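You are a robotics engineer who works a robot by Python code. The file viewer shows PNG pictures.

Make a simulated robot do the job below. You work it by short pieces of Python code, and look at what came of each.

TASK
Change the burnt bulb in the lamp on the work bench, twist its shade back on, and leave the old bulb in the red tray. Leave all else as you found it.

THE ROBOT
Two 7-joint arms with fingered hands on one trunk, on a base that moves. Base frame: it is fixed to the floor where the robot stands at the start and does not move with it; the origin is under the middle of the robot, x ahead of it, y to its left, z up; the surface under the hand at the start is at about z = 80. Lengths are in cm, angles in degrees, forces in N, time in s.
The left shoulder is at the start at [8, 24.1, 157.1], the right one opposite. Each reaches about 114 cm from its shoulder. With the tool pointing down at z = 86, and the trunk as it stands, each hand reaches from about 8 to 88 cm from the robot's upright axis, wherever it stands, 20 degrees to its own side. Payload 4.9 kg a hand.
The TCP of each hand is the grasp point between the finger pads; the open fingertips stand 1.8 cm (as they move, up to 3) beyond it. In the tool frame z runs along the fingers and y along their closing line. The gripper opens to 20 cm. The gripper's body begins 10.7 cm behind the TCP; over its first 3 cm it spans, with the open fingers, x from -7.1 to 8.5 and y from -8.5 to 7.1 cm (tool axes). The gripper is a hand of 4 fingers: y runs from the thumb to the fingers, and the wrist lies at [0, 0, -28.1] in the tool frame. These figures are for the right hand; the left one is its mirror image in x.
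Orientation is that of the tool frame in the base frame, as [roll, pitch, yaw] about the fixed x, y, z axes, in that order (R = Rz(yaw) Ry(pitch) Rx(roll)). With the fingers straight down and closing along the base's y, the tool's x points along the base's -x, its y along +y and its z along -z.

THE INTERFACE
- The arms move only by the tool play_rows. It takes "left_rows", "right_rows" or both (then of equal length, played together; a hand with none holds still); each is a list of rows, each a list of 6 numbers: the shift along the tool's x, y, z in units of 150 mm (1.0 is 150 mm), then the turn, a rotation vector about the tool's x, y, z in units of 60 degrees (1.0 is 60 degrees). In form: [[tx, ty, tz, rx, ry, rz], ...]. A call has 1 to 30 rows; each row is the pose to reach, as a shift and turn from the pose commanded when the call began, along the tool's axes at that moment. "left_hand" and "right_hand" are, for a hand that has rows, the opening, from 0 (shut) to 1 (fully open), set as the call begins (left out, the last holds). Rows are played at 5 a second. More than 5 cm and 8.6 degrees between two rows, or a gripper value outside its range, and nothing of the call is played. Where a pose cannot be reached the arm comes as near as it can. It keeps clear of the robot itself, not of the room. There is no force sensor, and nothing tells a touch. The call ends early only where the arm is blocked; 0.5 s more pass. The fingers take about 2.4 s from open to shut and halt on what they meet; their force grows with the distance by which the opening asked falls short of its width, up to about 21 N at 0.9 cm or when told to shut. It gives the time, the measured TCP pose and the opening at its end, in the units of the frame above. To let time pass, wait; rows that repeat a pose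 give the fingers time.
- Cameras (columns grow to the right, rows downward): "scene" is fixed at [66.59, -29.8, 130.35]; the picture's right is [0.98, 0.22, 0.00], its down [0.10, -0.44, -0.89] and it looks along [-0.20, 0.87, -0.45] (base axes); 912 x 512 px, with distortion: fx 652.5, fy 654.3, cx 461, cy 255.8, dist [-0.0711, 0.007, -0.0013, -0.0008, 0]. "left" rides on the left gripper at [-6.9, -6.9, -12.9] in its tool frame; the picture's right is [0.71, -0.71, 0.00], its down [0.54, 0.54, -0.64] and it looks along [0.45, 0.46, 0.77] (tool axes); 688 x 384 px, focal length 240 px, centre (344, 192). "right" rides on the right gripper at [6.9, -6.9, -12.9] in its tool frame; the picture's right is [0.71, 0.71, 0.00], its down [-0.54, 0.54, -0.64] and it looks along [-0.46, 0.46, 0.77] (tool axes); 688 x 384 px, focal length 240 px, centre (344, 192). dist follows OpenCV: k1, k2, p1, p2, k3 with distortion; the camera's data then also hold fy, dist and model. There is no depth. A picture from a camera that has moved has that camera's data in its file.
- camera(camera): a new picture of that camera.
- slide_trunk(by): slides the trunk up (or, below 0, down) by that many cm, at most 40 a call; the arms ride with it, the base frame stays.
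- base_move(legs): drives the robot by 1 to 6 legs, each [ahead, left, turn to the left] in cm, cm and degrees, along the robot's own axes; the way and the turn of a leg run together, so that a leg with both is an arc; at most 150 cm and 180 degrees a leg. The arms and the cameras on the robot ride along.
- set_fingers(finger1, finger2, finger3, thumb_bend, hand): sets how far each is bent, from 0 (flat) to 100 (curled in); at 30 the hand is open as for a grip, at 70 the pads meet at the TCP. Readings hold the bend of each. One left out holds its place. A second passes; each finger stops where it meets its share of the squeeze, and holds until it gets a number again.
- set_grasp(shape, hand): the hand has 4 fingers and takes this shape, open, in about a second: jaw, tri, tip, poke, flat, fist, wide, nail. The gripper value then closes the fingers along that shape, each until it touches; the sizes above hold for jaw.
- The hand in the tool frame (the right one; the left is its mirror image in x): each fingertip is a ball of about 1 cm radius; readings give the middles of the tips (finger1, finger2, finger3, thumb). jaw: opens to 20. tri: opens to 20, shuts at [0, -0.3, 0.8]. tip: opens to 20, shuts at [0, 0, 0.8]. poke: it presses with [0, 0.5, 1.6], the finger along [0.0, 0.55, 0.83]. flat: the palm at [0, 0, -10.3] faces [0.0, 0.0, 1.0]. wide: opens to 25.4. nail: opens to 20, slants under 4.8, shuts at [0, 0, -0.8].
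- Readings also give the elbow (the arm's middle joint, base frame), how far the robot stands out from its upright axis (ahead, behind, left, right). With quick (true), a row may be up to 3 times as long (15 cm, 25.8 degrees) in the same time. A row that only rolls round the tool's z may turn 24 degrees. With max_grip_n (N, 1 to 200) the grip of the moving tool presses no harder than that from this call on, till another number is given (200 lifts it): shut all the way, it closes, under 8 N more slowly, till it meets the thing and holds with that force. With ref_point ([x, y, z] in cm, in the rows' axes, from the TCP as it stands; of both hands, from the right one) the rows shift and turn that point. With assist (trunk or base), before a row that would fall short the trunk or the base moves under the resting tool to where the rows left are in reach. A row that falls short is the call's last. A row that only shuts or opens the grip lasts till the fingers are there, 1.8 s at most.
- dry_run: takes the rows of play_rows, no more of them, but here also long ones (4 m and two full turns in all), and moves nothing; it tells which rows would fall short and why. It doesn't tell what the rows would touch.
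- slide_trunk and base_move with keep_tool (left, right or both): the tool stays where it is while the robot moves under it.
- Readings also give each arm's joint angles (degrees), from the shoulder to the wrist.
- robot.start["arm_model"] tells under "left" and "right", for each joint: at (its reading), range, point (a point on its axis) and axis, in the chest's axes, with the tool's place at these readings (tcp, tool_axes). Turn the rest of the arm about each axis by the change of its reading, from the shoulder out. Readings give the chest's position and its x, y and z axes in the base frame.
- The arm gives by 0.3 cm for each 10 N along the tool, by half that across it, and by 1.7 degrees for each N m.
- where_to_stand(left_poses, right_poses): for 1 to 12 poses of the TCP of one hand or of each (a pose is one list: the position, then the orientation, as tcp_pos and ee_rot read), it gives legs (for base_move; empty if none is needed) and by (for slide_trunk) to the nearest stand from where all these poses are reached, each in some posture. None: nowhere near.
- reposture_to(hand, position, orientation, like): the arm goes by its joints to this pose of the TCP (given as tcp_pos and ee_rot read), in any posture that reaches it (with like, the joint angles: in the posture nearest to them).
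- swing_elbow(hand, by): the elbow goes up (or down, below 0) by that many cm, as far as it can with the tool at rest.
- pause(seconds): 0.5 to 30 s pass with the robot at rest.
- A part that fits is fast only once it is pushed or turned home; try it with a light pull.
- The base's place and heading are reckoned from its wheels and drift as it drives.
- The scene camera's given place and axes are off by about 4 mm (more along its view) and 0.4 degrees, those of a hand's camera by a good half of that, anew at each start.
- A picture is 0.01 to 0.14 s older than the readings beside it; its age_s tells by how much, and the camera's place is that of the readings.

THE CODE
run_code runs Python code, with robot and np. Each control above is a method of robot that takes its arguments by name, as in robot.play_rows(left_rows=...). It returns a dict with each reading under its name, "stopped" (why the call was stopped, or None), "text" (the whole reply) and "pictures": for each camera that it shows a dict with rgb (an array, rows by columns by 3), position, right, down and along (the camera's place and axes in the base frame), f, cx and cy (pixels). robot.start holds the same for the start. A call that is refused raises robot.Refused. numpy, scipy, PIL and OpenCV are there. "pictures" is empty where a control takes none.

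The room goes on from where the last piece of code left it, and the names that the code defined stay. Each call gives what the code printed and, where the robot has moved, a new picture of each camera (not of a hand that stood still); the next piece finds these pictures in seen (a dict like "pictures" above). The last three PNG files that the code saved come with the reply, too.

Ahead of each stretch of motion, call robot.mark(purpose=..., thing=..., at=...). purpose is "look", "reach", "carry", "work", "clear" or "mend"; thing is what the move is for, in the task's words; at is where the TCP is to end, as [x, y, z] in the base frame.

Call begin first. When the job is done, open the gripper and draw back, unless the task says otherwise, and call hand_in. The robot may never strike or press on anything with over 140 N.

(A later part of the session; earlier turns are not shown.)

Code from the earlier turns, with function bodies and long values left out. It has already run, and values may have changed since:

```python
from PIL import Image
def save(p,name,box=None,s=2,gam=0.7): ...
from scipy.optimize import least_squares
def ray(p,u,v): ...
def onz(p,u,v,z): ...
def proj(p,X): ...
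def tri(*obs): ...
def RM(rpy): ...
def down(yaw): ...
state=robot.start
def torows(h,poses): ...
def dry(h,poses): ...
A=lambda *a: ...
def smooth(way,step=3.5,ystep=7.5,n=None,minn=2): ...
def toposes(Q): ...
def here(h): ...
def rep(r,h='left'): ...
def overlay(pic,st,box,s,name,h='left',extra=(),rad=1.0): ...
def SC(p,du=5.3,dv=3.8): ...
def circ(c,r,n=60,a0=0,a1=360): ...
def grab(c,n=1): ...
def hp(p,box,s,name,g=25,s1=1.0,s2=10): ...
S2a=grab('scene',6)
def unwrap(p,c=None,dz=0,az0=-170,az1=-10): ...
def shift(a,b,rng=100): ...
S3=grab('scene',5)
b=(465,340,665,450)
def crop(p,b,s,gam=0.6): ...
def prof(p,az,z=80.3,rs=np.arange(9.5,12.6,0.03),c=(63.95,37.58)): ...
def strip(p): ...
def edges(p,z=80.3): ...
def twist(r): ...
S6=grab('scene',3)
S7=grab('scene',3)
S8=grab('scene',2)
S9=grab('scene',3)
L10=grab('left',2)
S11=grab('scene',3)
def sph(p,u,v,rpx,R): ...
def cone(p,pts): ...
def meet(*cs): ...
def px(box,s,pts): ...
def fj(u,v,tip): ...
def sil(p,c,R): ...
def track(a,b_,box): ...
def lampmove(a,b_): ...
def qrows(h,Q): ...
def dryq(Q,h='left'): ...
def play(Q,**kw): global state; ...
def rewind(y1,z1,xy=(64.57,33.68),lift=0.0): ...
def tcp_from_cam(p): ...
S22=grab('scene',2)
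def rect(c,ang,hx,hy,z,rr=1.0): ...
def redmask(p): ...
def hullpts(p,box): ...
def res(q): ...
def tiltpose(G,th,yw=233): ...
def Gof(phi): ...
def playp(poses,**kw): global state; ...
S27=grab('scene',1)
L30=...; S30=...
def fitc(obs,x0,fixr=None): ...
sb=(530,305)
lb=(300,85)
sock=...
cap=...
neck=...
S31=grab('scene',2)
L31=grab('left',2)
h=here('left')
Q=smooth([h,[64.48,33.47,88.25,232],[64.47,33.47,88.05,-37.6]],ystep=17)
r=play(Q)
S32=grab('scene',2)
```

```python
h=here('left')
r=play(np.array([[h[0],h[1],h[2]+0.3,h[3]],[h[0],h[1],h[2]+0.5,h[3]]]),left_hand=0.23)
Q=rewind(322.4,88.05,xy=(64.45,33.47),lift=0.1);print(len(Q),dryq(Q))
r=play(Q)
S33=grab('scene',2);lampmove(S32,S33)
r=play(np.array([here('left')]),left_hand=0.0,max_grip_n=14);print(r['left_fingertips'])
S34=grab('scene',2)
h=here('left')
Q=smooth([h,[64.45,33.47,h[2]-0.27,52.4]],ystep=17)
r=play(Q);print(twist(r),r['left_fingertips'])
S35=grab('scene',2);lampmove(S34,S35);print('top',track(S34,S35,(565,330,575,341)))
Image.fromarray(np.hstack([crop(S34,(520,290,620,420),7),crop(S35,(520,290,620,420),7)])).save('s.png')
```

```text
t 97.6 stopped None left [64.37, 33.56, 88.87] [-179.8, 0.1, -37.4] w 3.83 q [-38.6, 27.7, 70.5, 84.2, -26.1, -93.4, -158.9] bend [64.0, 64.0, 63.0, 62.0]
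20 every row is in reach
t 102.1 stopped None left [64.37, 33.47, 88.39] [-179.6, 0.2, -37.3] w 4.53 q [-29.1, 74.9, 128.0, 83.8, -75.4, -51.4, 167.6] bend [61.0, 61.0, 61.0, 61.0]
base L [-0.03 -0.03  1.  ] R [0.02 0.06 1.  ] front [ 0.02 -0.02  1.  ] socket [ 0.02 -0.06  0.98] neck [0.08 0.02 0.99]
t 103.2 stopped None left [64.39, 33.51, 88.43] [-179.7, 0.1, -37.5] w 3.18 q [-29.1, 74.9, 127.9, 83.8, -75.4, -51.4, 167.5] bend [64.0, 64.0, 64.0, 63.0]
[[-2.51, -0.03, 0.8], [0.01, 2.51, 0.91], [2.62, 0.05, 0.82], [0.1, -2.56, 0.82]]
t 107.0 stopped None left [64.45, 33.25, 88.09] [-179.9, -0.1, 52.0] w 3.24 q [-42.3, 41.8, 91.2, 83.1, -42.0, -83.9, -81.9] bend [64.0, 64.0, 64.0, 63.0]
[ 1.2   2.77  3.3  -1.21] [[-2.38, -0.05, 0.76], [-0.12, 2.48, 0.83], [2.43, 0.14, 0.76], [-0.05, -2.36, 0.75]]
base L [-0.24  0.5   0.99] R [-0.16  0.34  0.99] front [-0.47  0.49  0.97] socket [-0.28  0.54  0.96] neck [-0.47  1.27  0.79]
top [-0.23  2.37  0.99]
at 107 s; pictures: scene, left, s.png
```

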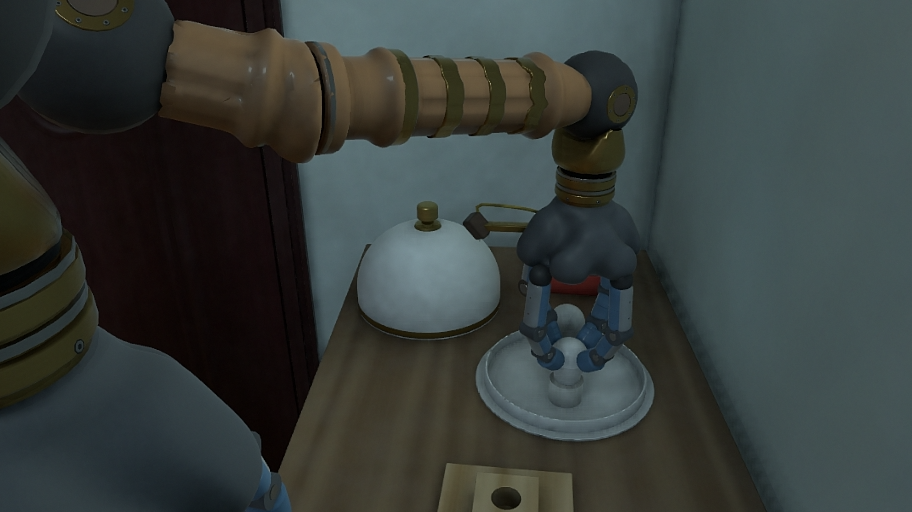

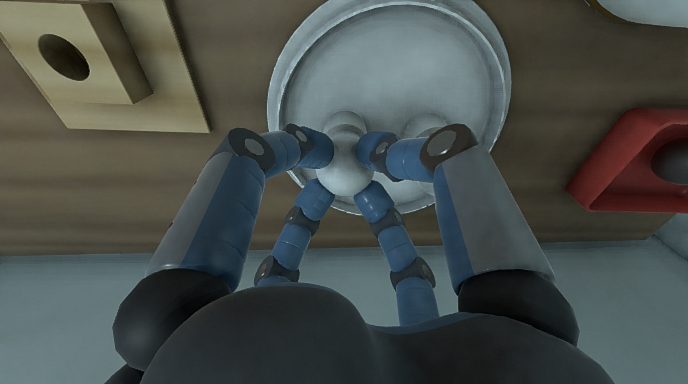

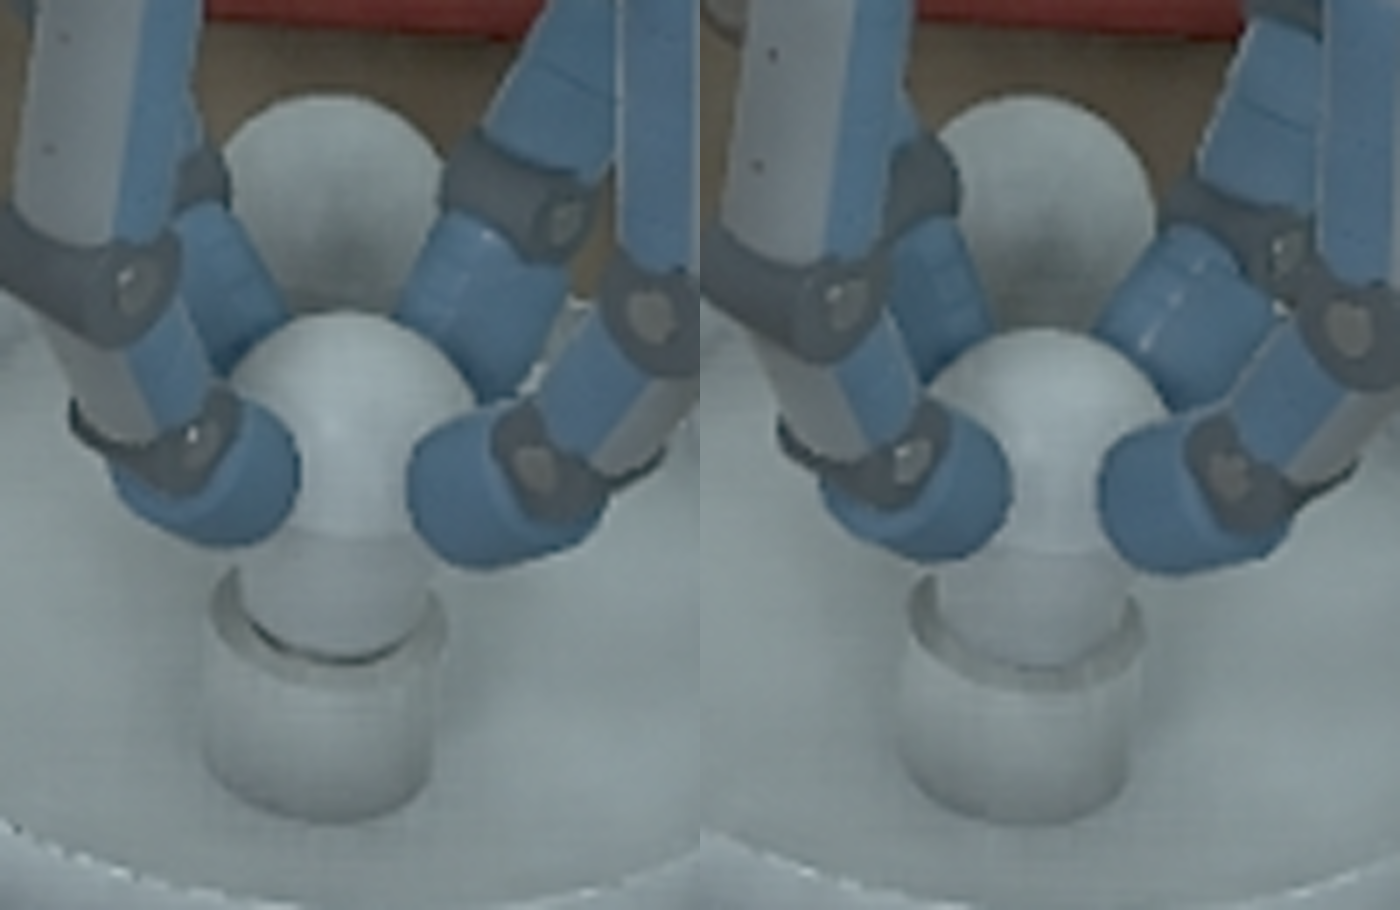

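```python
def lampshift(a,b_):
    return np.array([track(a,b_,(470,360,500,410))[0],track(a,b_,(635,365,660,415))[0],track(a,b_,(540,415,610,445))[1]])
prev=S35
for y1 in (22.4,-7.6,-37.6):
    h=here('left')
    r=play(smooth([h,[64.43,33.45,h[2]-0.03,y1]],ystep=8))
    cur=grab('scene',2);lag=r['left_ee_rot'][2]-y1;ls=lampshift(prev,cur)
    print('lag',round(lag,2),twist(r),'lamp',ls,'socket',track(prev,cur,(546,388,588,410)));prev=cur
    if lag>0.35 or np.abs(ls).max()>0.7: break
S36=cur
Image.fromarray(np.hstack([crop(S35,(520,290,620,420),7),crop(S36,(520,290,620,420),7)])).save('s.png')
```

```text
t 108.5 stopped None left [64.41, 33.28, 88.07] [-179.9, 0.0, 22.4] w 3.23 q [-42.2, 37.0, 85.4, 83.3, -36.9, -87.2, -107.8] bend [65.0, 64.0, 64.0, 63.0]
lag 0.0 [-1.92  0.69  3.3  -1.21] lamp [-0.02 -0.01  0.05] socket [-0.23  0.12  0.97]
t 110.0 stopped None left [64.43, 33.46, 88.08] [-179.9, -0.2, -7.4] w 3.24 q [-40.9, 31.7, 77.9, 83.3, -30.8, -90.3, -132.8] bend [65.0, 64.0, 64.0, 63.0]
lag 0.2 [-3.14  0.69  3.3  -1.21] lamp [ 0.03 -0.01 -0.05] socket [-0.08 -0.08  0.99]
t 111.5 stopped None left [64.46, 33.51, 88.09] [-179.8, -0.1, -37.4] w 3.25 q [-38.6, 27.8, 71.0, 83.2, -26.2, -92.3, -158.9] bend [65.0, 64.0, 64.0, 63.0]
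lag 0.2 [-6.57 -2.35  0.7  -1.  ] lamp [-0.01  0.04 -0.02] socket [ 0.24 -0.02  0.98]
at 111 s; pictures: scene, left, s.png
```

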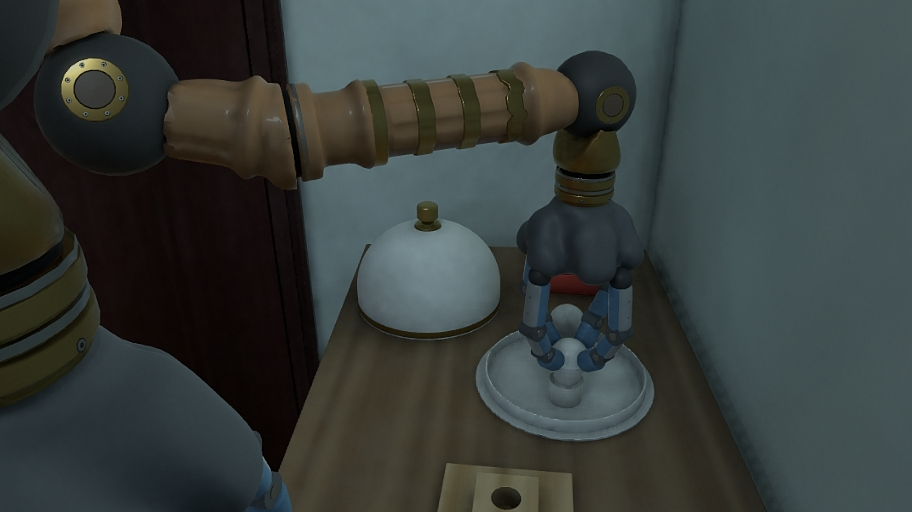

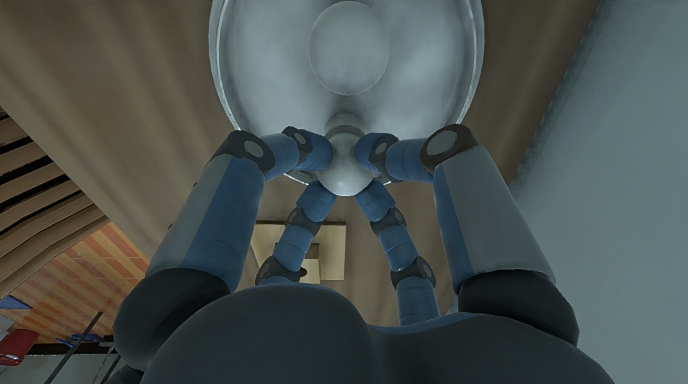

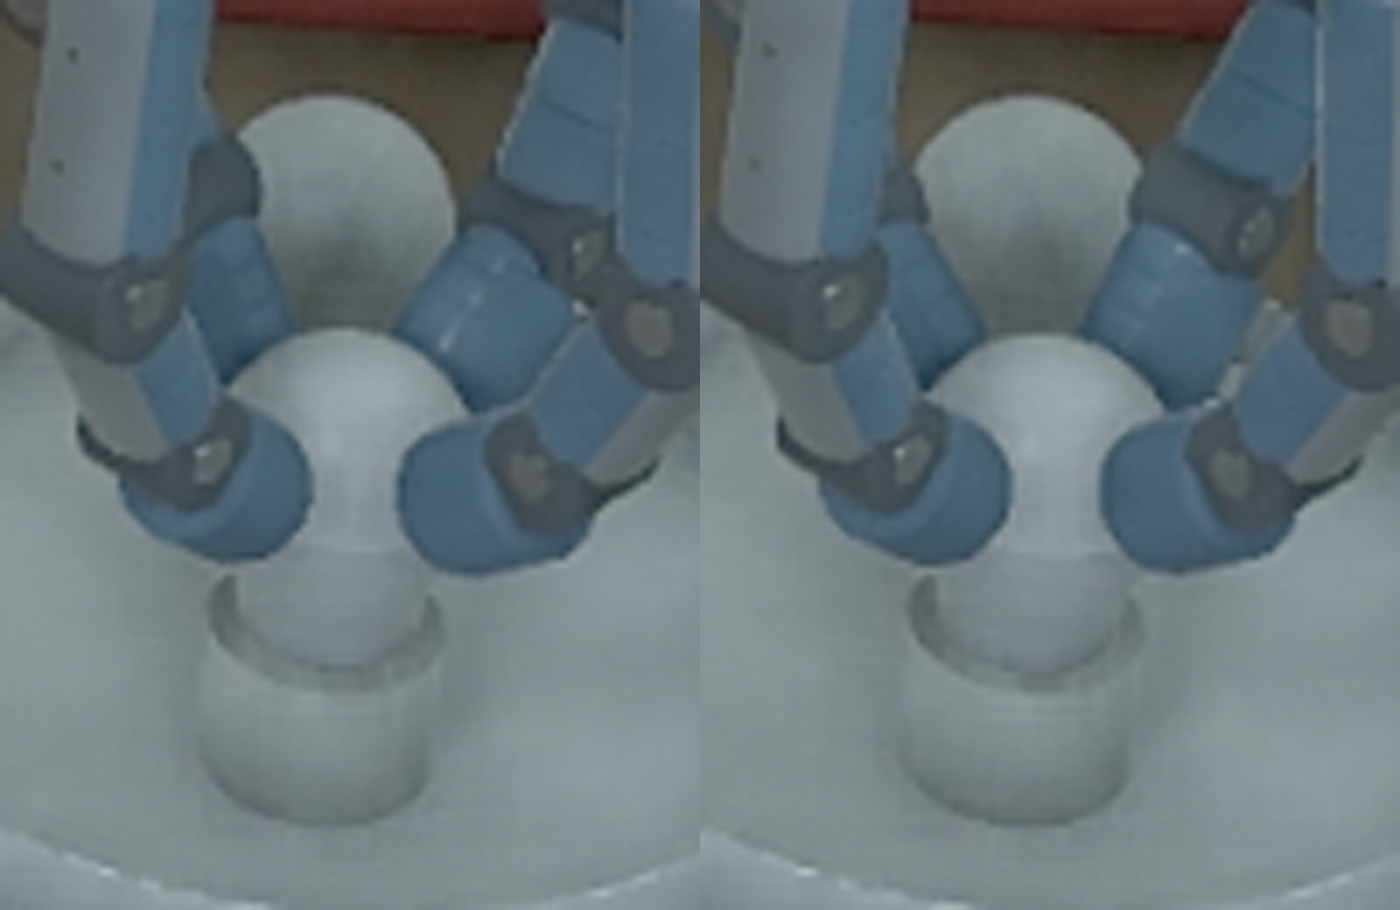

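```python
h=here('left')
r=play(np.array([[h[0],h[1],h[2]+0.4,h[3]],[h[0],h[1],h[2]+0.85,h[3]]]),left_hand=0.23)
Q=rewind(142.4,87.85,xy=(64.42,33.42),lift=0.05);print(len(Q),dryq(Q))
r=play(Q)
r=play(np.array([here('left')]),left_hand=0.0,max_grip_n=14);print(twist(r))
S37=grab('scene',2);prev=S37
for y1 in (112.4,82.4,52.4):
    h=here('left')
    r=play(smooth([h,[64.42,33.42,h[2]-0.03,y1]],ystep=8))
    cur=grab('scene',2);lag=r['left_ee_rot'][2]-y1;ls=lampshift(prev,cur)
    print('lag',round(lag,2),twist(r),'lamp',ls,'socket',track(prev,cur,(546,388,588,410)));prev=cur
    if lag>0.35 or np.abs(ls).max()>0.7: break
S38=cur
Image.fromarray(np.hstack([crop(S37,(520,290,620,420),7),crop(S38,(520,290,620,420),7)])).save('s.png')
```

```text
t 112.4 stopped None left [64.36, 33.33, 88.94] [-179.8, 0.0, -37.6] w 4.22 q [-38.8, 27.8, 70.7, 84.3, -26.1, -93.4, -159.0] bend [62.0, 62.0, 62.0, 61.0]
11 every row is in reach
t 115.0 stopped None left [64.41, 33.35, 88.18] [179.8, -0.2, 142.6] w 4.69 q [-39.3, 56.6, 107.4, 83.4, -56.9, -71.6, -2.1] bend [61.0, 61.0, 61.0, 60.0]
t 116.3 stopped None left [64.46, 33.37, 88.23] [179.7, -0.3, 142.4] w 3.08 q [-39.4, 56.6, 107.3, 83.4, -56.9, -71.6, -2.2] bend [64.0, 64.0, 65.0, 64.0]
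[ 0.72 -0.24 -0.23  0.94]
t 117.8 stopped None left [64.46, 33.46, 88.4] [179.9, -0.2, 113.1] w 3.17 q [-40.7, 52.3, 102.5, 83.5, -52.6, -75.9, -28.7] bend [65.0, 66.0, 66.0, 63.0]
lag 0.7 [-5.46 -5.27  0.26  0.25] lamp [-0.05 -0.14  0.  ] socket [-0.28  0.04  0.98]
at 118 s; pictures: scene, left, s.png
```

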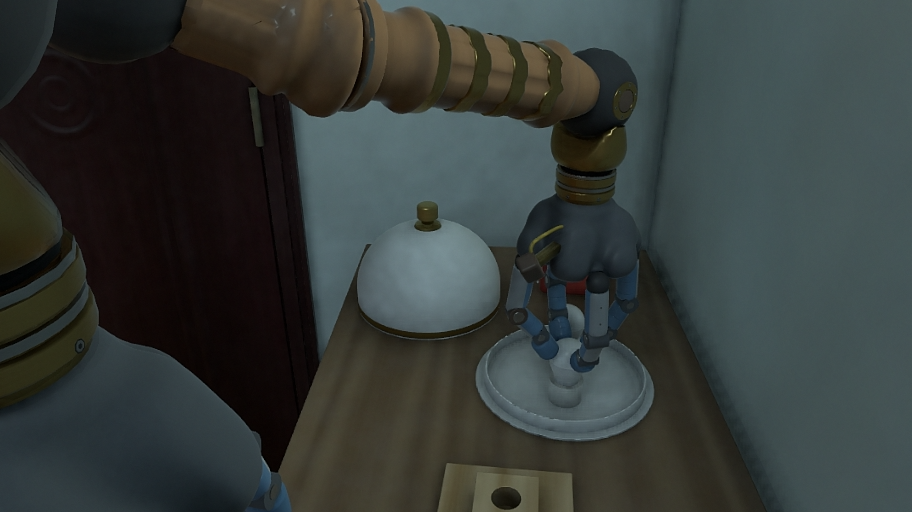

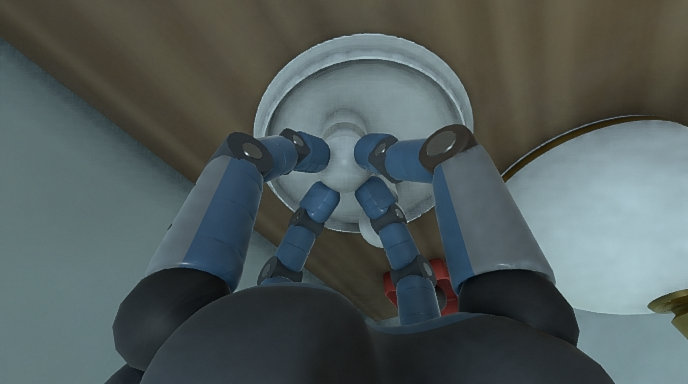

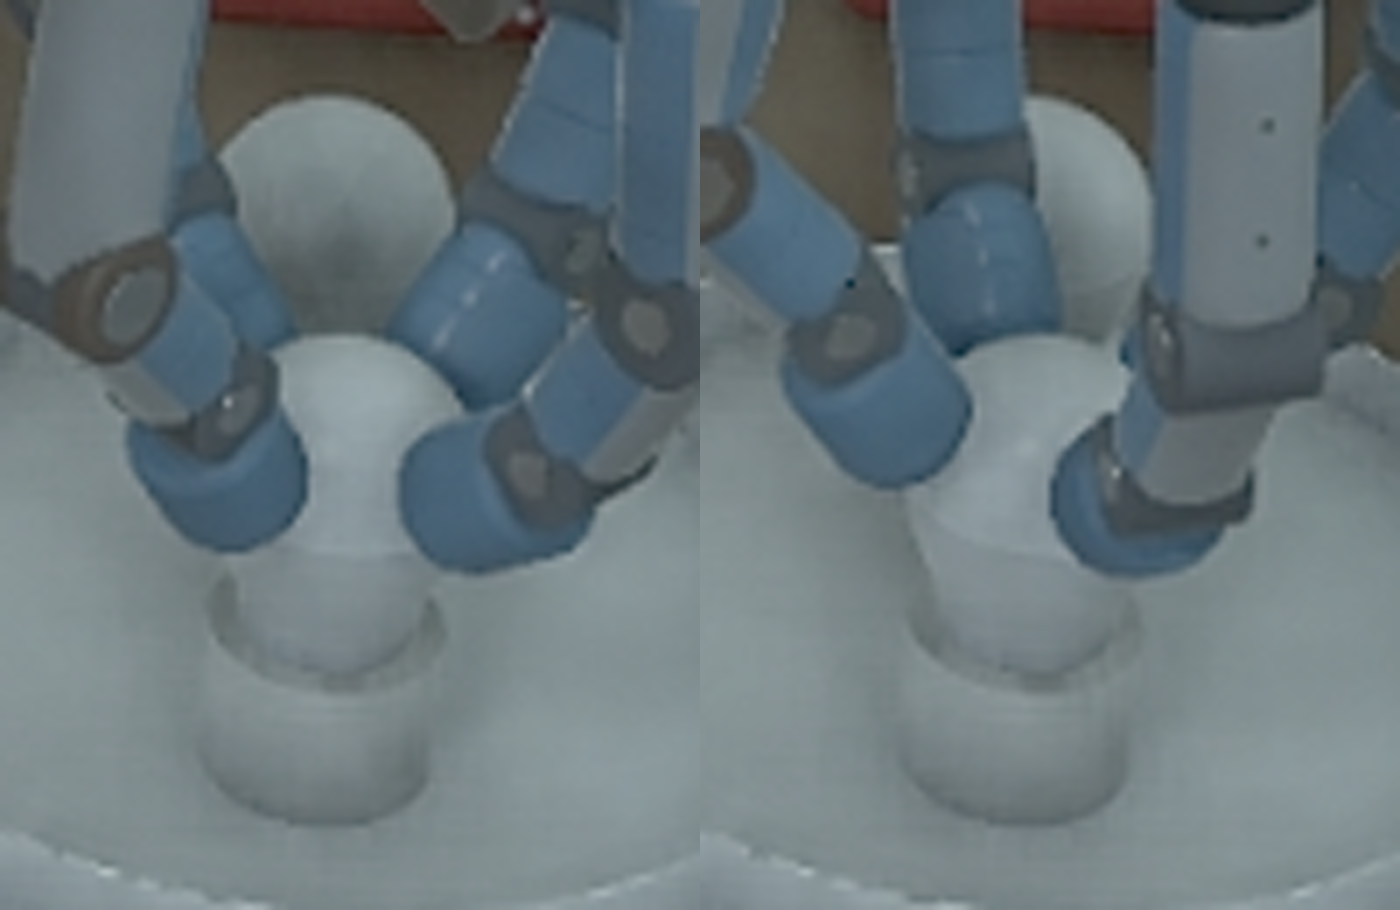

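```python
h=here('left');y1=82.4
r=play(smooth([h,[64.42,33.42,h[2]-0.05,y1]],ystep=8))
S39=grab('scene',4);print('lag',r['left_ee_rot'][2]-y1,twist(r),'lamp',lampshift(S38,S39),'socket',track(S38,S39,(546,388,588,410)))
def vedge(p,u0,u1,v0,v1,sign):
    g=p['rgb'][v0:v1,u0:u1].mean(2).mean(1);d=sign*np.diff(g);i=np.argmax(d);w=d[max(i-1,0):i+2].clip(0);return round(v0+1+float(w@np.arange(max(i-1,0),min(i+2,len(d)))/w.sum()),2)
for n,p in dict(S32=S32,S34=S34,S35=S35,S36=S36,S37=S37,S38=S38,S39=S39).items():
    print(n,'top',vedge(p,567,572,330,343,1),'seam',vedge(p,567,571,362,374,-1),'socket foot',vedge(p,562,570,402,412,1))
Image.fromarray(np.hstack([crop(S38,(520,290,620,420),7),crop(S39,(520,290,620,420),7)])).save('s.png')
```

```text
t 119.3 stopped None left [64.42, 33.44, 88.65] [179.4, -0.4, 82.9] w 3.19 q [-42.2, 46.9, 97.0, 83.8, -46.9, -80.0, -55.1] bend [66.0, 66.0, 66.0, 64.0]
lag 0.5 [4.16 3.91 2.31 0.  ] lamp [-0.01 -0.04 -0.05] socket [ 0.04 -0.07  0.99]
S32 top 334.77 seam 366.6 socket foot 407.95
S34 top 334.76 seam 366.53 socket foot 407.93
S35 top 337.12 seam 368.94 socket foot 408.28
S36 top 337.82 seam 369.47 socket foot 408.23
S37 top 337.84 seam 369.38 socket foot 408.24
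S38 top 337.83 seam 369.38 socket foot 408.23
S39 top 334.0 seam 369.94 socket foot 408.21
at 119 s; pictures: scene, left, s.png
```

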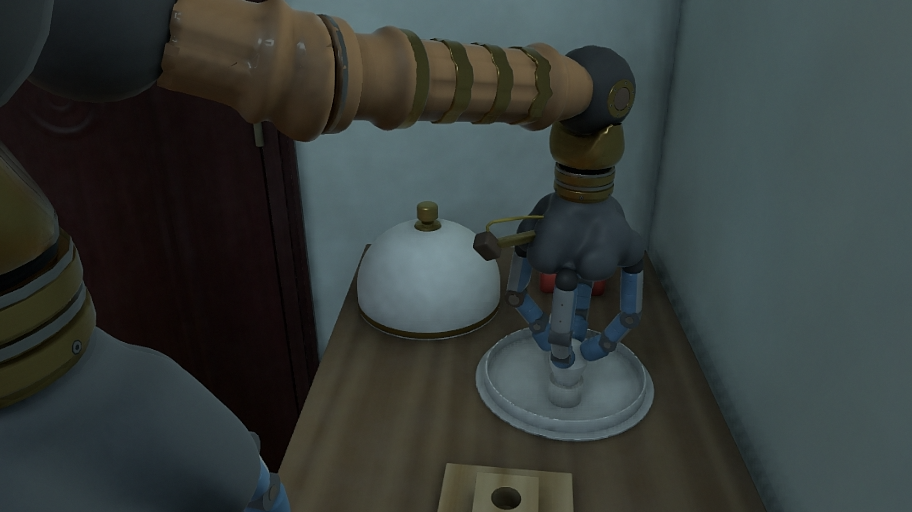

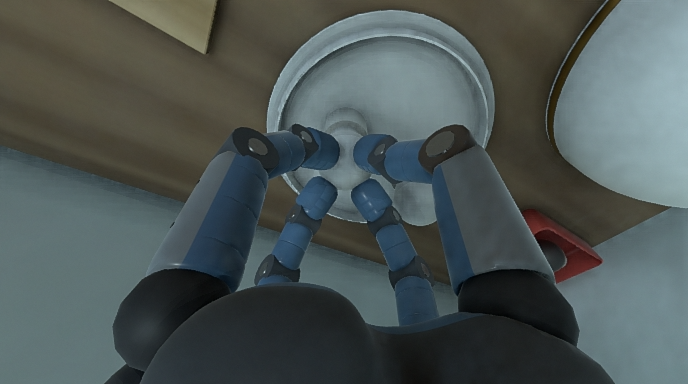

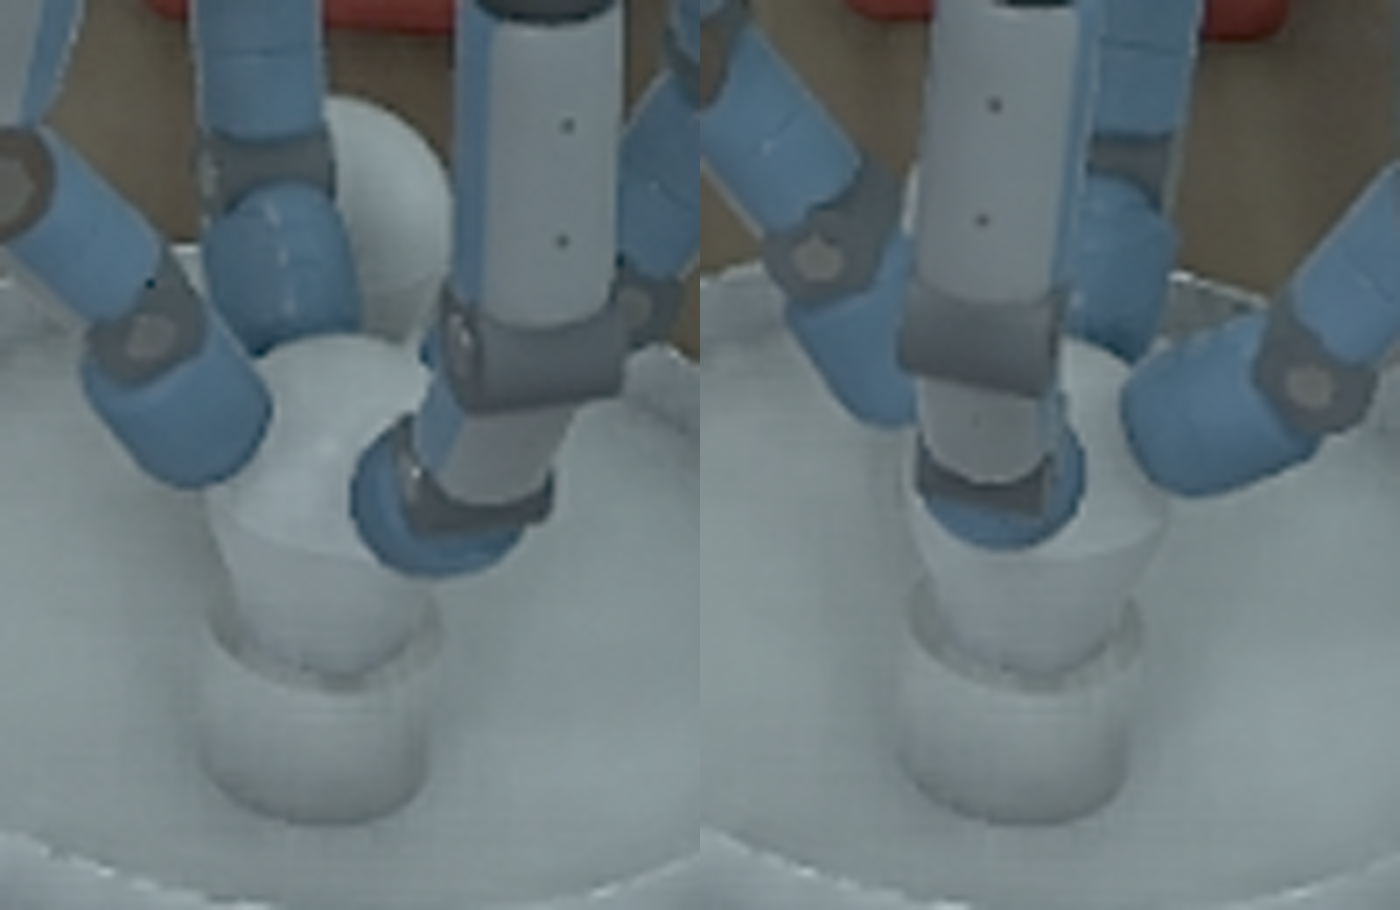

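```python
h=here('left')
robot.mark(purpose='clear',thing='new bulb',at=[64.4,33.4,92])
Q1=np.array([[h[0],h[1],88.4,h[3]],[h[0],h[1],89.5,h[3]],[h[0]-0.1,h[1]+0.1,91.3,h[3]]])
r=play(Q1,left_hand=0.2)
Q=smooth([here('left'),[61,36.3,96.5,92],[50,46,100.3,122],[43,51.6,99.6,139],[42.5,52,98.3,140]],step=3.0)
print(len(Q),dryq(Q))
robot.mark(purpose='reach',thing='lamp shade',at=[42.5,52,95.3])
r=play(Q,left_hand=0.28)
S40=grab('scene',4);L40=grab('left',2);st40=state
print('top',vedge(S40,567,572,330,343,1),'seam',vedge(S40,567,571,362,374,-1))
Image.fromarray(np.hstack([crop(S11,(520,290,620,420),7),crop(S40,(520,290,620,420),7)])).save('s.png')
overlay(L40,state,(280,90,410,240),6,'l.png',extra=[circ([42.46,52.0,95.6],1.45)])
overlay(SC(S40),state,(380,160,480,250),8,'s2.png',extra=[circ([42.46,52.0,95.6],1.45)])
```

```text
t 120.5 stopped None left [64.34, 33.54, 91.53] [179.7, -0.4, 82.6] w 4.04 q [-43.2, 48.5, 96.7, 87.9, -48.3, -83.0, -57.1] bend [62.0, 63.0, 63.0, 62.0]
12 every row is in reach
t 123.4 stopped None left [42.57, 51.9, 98.63] [179.7, 0.1, 140.1] w 5.69 q [-29.3, 52.6, 109.4, 115.0, -48.1, -90.8, -41.8] bend [59.0, 59.0, 59.0, 59.0]
top 337.89 seam 369.38
at 123 s; pictures: scene, left, s.png, l.png, s2.png
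```

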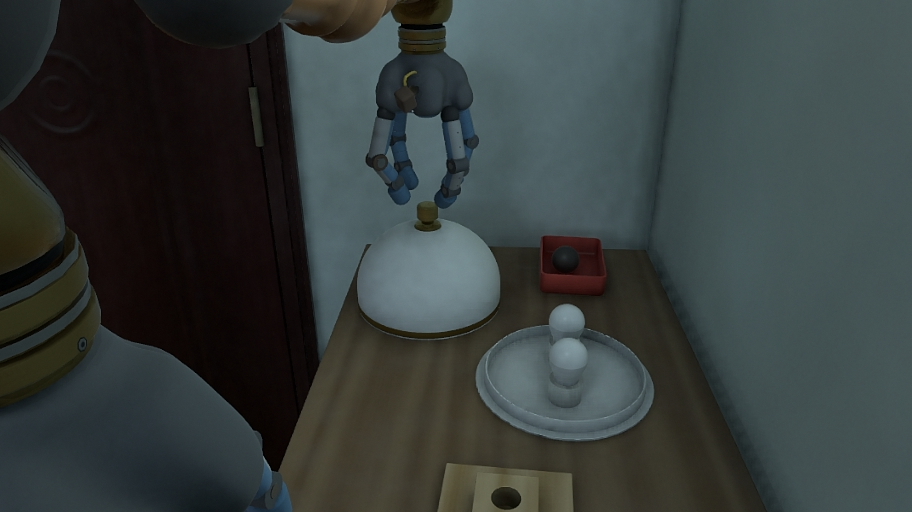

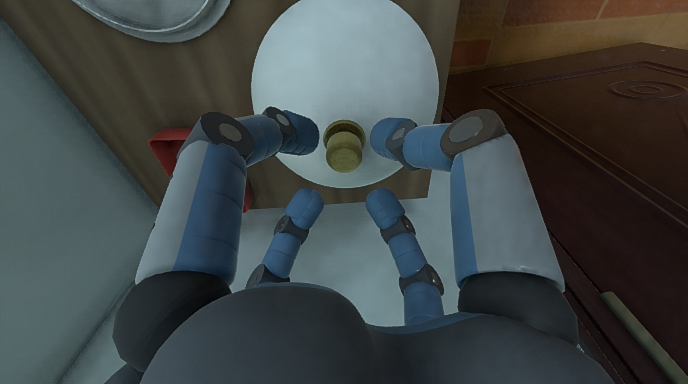

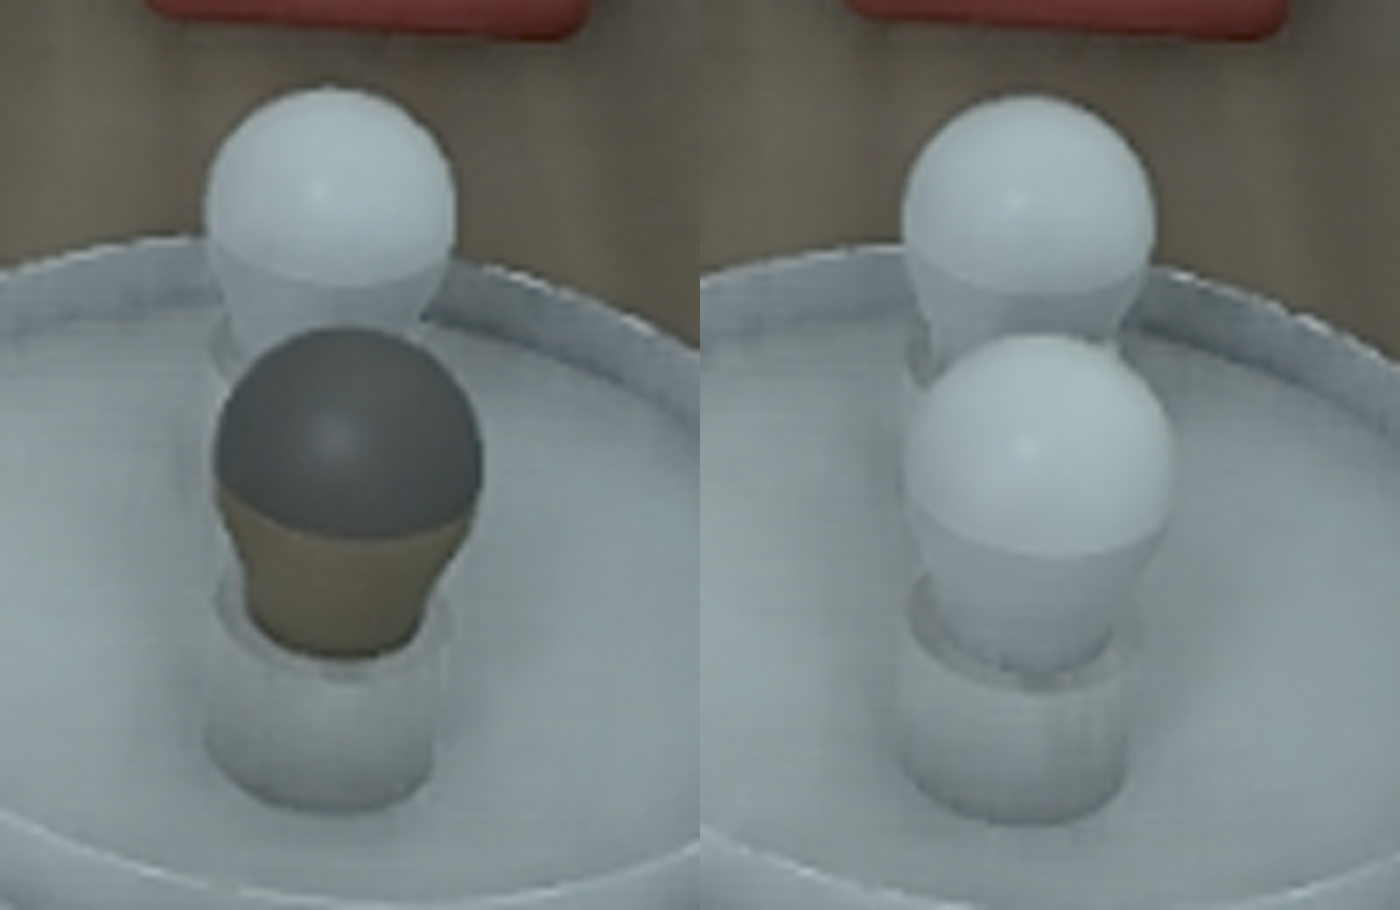

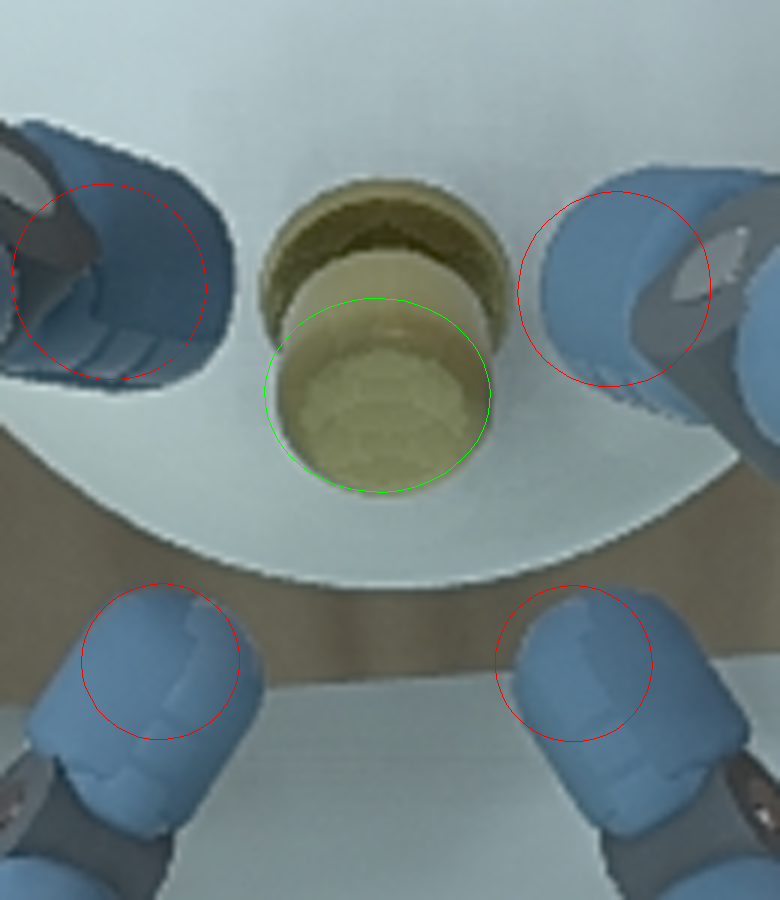

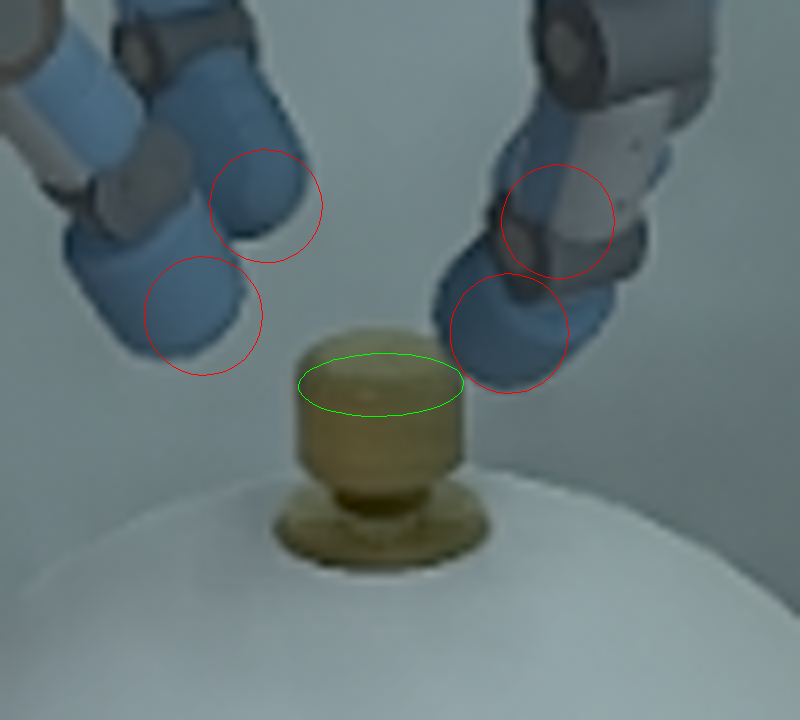

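```python
h=here('left')
r=play(smooth([h,[42.5,52.03,95.0,140]],n=3))
r=play(np.array([here('left')]),left_hand=0.0,max_grip_n=200);print(r['left_fingertips'])
S41=grab('scene',2);L41=grab('left',2)
def basefit(p,z=80.3):
    rs=np.arange(10.3,12.4,0.02);pts=[]
    for a0 in np.arange(-215,30,5):
        g=np.mean([prof(p,a,z,rs)[:,2] for a in np.arange(a0-2.5,a0+2.5,0.5)],0);d=-np.gradient(g);i=int(np.clip(np.argmax(d),8,len(d)-9));w=d[i-8:i+9].clip(0);rr=w@rs[i-8:i+9]/w.sum()
        pts.append([63.95+rr*np.cos(np.radians(a0)),37.58+rr*np.sin(np.radians(a0))])
    pts=np.array(pts)
    return least_squares(lambda q:np.linalg.norm(pts-q[:2],axis=1)-q[2],[64,37.5,11.1],loss='soft_l1',f_scale=0.05).x
for n,p in dict(S9=S9,S11=S11,S27=S27,S40=S40,S41=S41).items(): print(n,basefit(p))
lampmove(S11,S40)
Image.fromarray(np.hstack([crop(L10,(290,110,400,230),6),crop(L41,(290,110,400,230),6)])).save('l.png')
```

```text
t 124.4 stopped None left [42.34, 52.1, 95.24] [179.7, 0.0, 140.1] w 5.69 q [-29.4, 50.9, 111.5, 111.4, -45.8, -87.9, -40.5] bend [59.0, 59.0, 59.0, 59.0]
t 126.3 stopped None left [42.34, 52.1, 95.21] [179.7, 0.0, 140.1] w 2.35 q [-29.5, 50.9, 111.6, 111.5, -45.8, -87.8, -40.5] bend [65.0, 65.0, 65.0, 65.0]
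[[-2.11, -0.09, 0.91], [-0.04, 2.27, 0.8], [2.18, 0.08, 0.79], [-0.01, -1.91, 0.68]]
S9 [63.96 37.82 11.14]
S11 [63.97 37.83 11.14]
S27 [63.93 37.58 11.14]
S40 [63.9  37.48 11.13]
S41 [63.9  37.48 11.14]
base L [-0.96  1.58  0.98] R [-0.46  1.56  0.99] front [-1.27  1.91  0.96] socket [-1.39  1.88  0.94] neck None
at 126 s; pictures: scene, left, l.png
```

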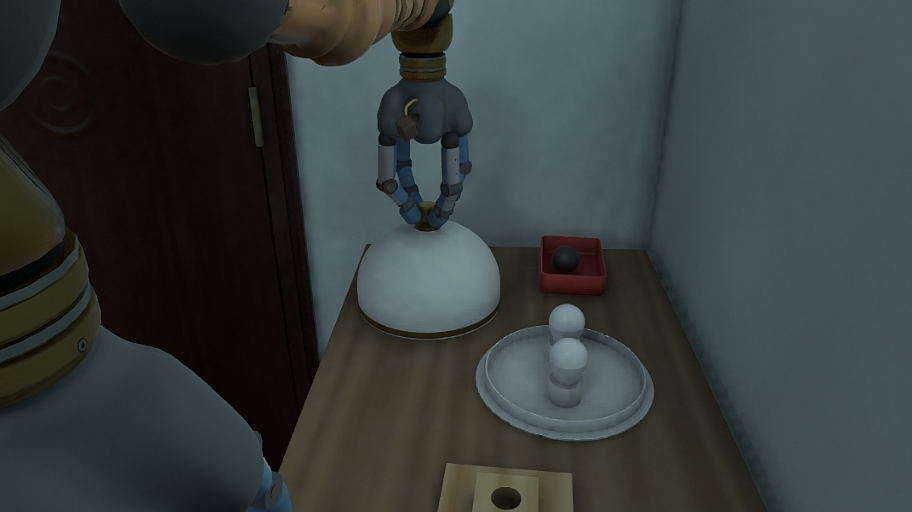

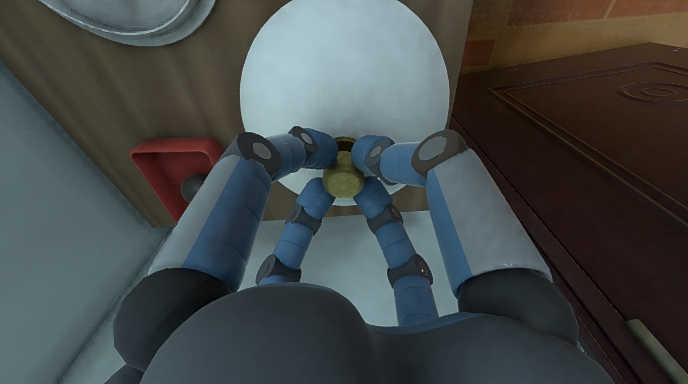

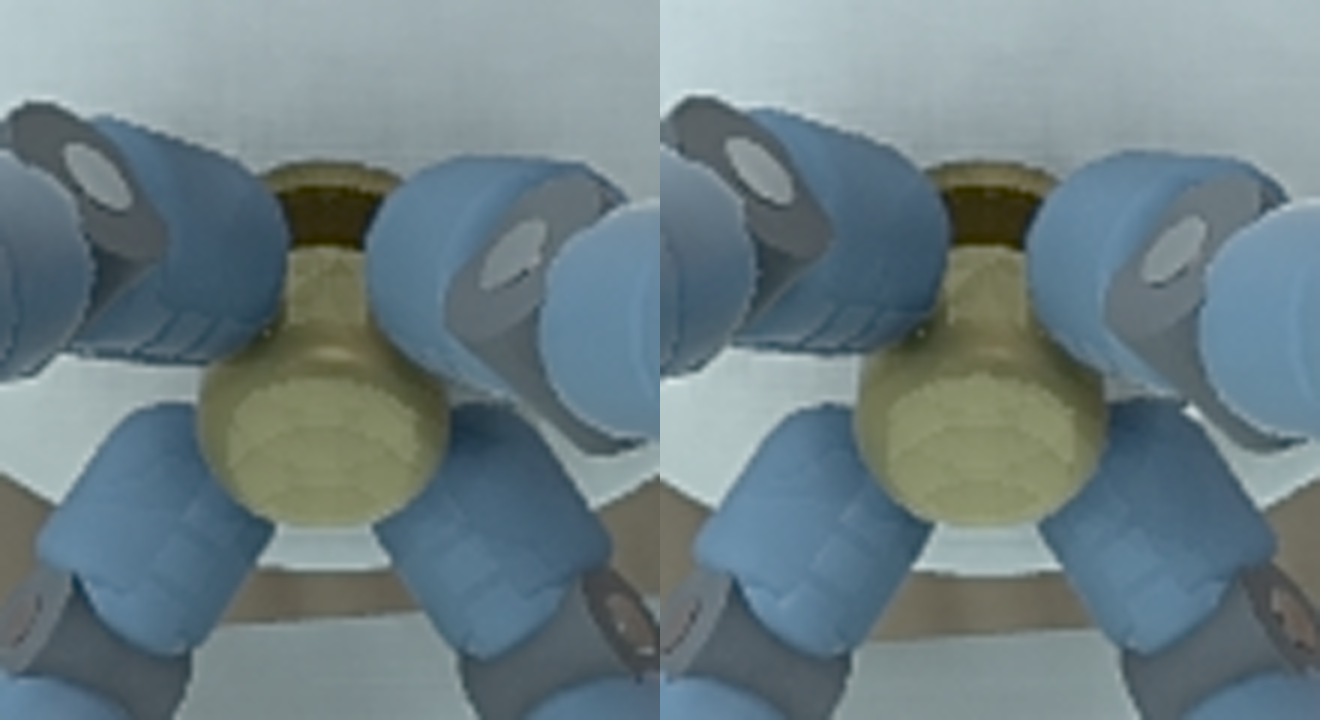

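```python
h=here('left')
Q=smooth([h,[42.6,51.9,98.5,140],[44,51,103.5,140],[51,46,106.8,140],[61.5,38.9,106.6,140],[63.95,37.25,103.5,140],[63.97,37.23,100.5,140],[63.97,37.23,97.75,140]],step=2.6)
print(len(Q),dryq(Q));print(Q)
robot.mark(purpose='carry',thing='lamp shade',at=[63.9,37.25,98.0])
r=play(Q);print(twist(r))
S42=grab('scene',4);L42=grab('left',2)
Image.fromarray(np.vstack([crop(S8,b,6),crop(S42,b,6)])).save('s.png')
```

```text
17 every row is in reach
[[ 42.52  52.01  96.29 140.  ]
 [ 42.62  51.88  98.81 140.  ]
 [ 43.15  51.53 101.51 140.  ]
 [ 44.05  50.97 103.57 140.  ]
 [ 45.5   49.95 104.9  140.  ]
 [ 47.55  48.47 106.01 140.  ]
 [ 49.79  46.85 106.68 140.  ]
 [ 51.88  45.39 106.8  140.  ]
 [ 54.07  43.9  106.79 140.  ]
 [ 56.32  42.38 106.76 140.  ]
 [ 58.51  40.91 106.71 140.  ]
 [ 60.51  39.56 106.65 140.  ]
 [ 62.32  38.35 106.23 140.  ]
 [ 63.86  37.31 104.05 140.  ]
 [ 63.97  37.23 101.6  140.  ]
 [ 63.97  37.23  99.02 140.  ]
 [ 63.97  37.23  97.75 140.  ]]
t 130.1 stopped None left [64.03, 37.2, 97.92] [179.8, 0.0, 140.0] w 2.35 q [-38.4, 60.1, 101.6, 94.0, -58.8, -81.7, -11.0] bend [65.0, 65.0, 65.0, 65.0]
[ 0.81  1.01  0.27 -0.3 ]
at 130 s; pictures: scene, left, s.png
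```

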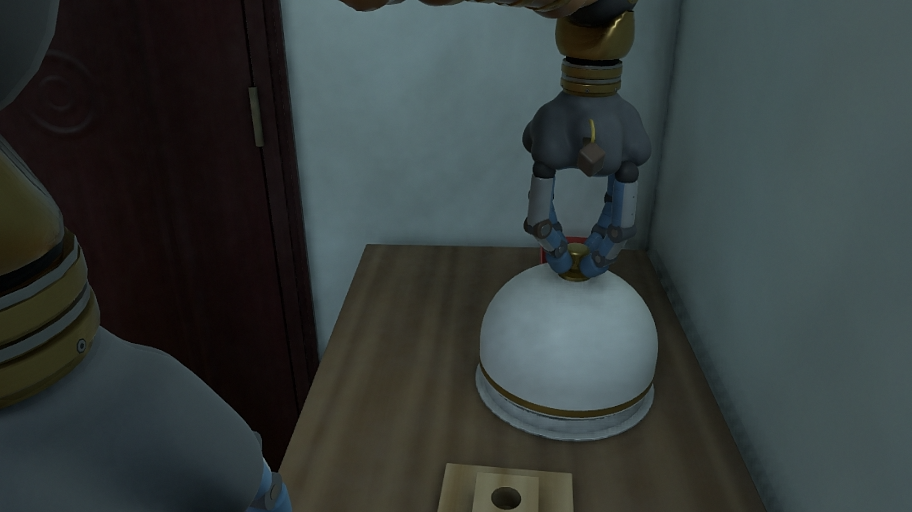

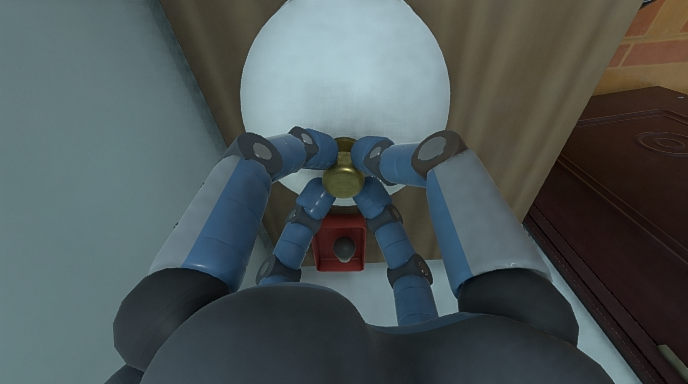

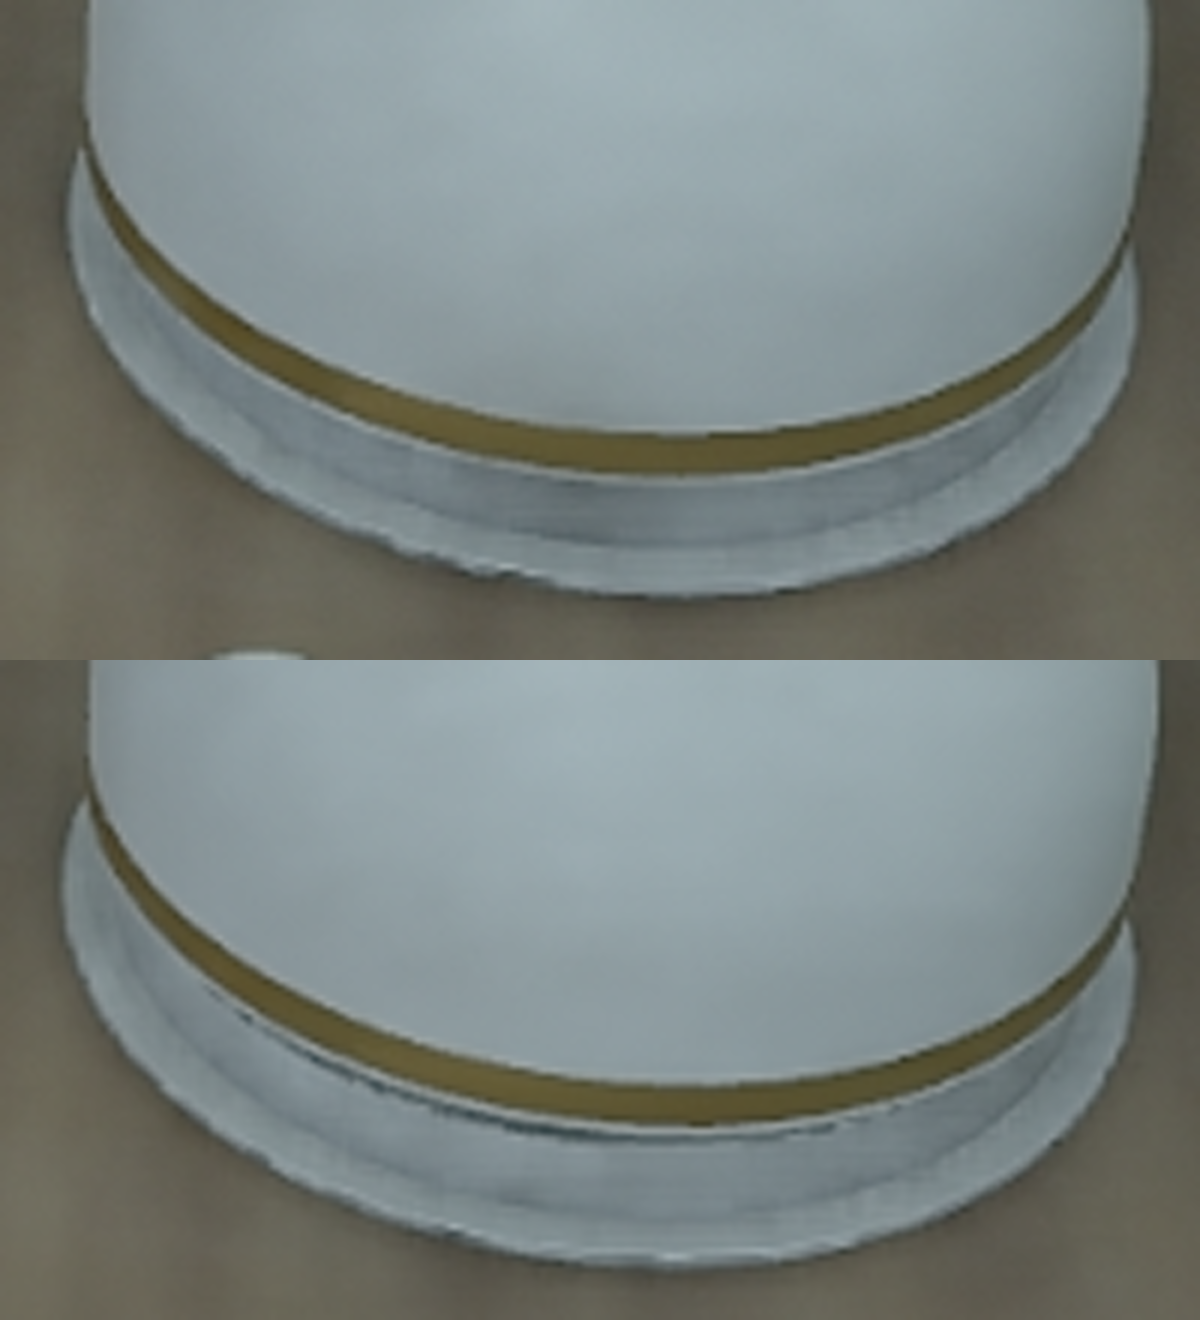

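```python
robot.mark(purpose='work',thing='lamp shade',at=[63.9,37.25,96.0])
Q=np.array([[63.87,37.25,97.55,140],[63.86,37.25,97.1,140],[63.86,37.25,96.6,140],[63.86,37.25,96.1,140],[63.86,37.25,95.75,140],[63.86,37.25,95.55,140]])
r=play(Q);print(twist(r))
S43=grab('scene',3);print(basefit(S43))
for p in(S2a,S3,S6,S7,S43):
    e=edges(p);print(e[:,2]-e[:,1])
Image.fromarray(np.vstack([crop(S7,b,6),crop(S43,b,6)])).save('s.png')
```

```text
t 131.6 stopped None left [63.9, 37.09, 95.97] [179.7, 0.0, 140.0] w 2.34 q [-38.3, 58.7, 102.5, 92.3, -57.5, -80.3, -10.3] bend [65.0, 65.0, 65.0, 65.0]
[ 0.81  1.01  0.27 -0.3 ]
[63.9  37.62 11.25]
[0.68 0.86 0.73]
[0.75 0.95 0.79]
[0.79 1.08 0.89]
[1.02 1.43 1.15]
[0.94 1.27 1.  ]
at 132 s; pictures: scene, left, s.png
```

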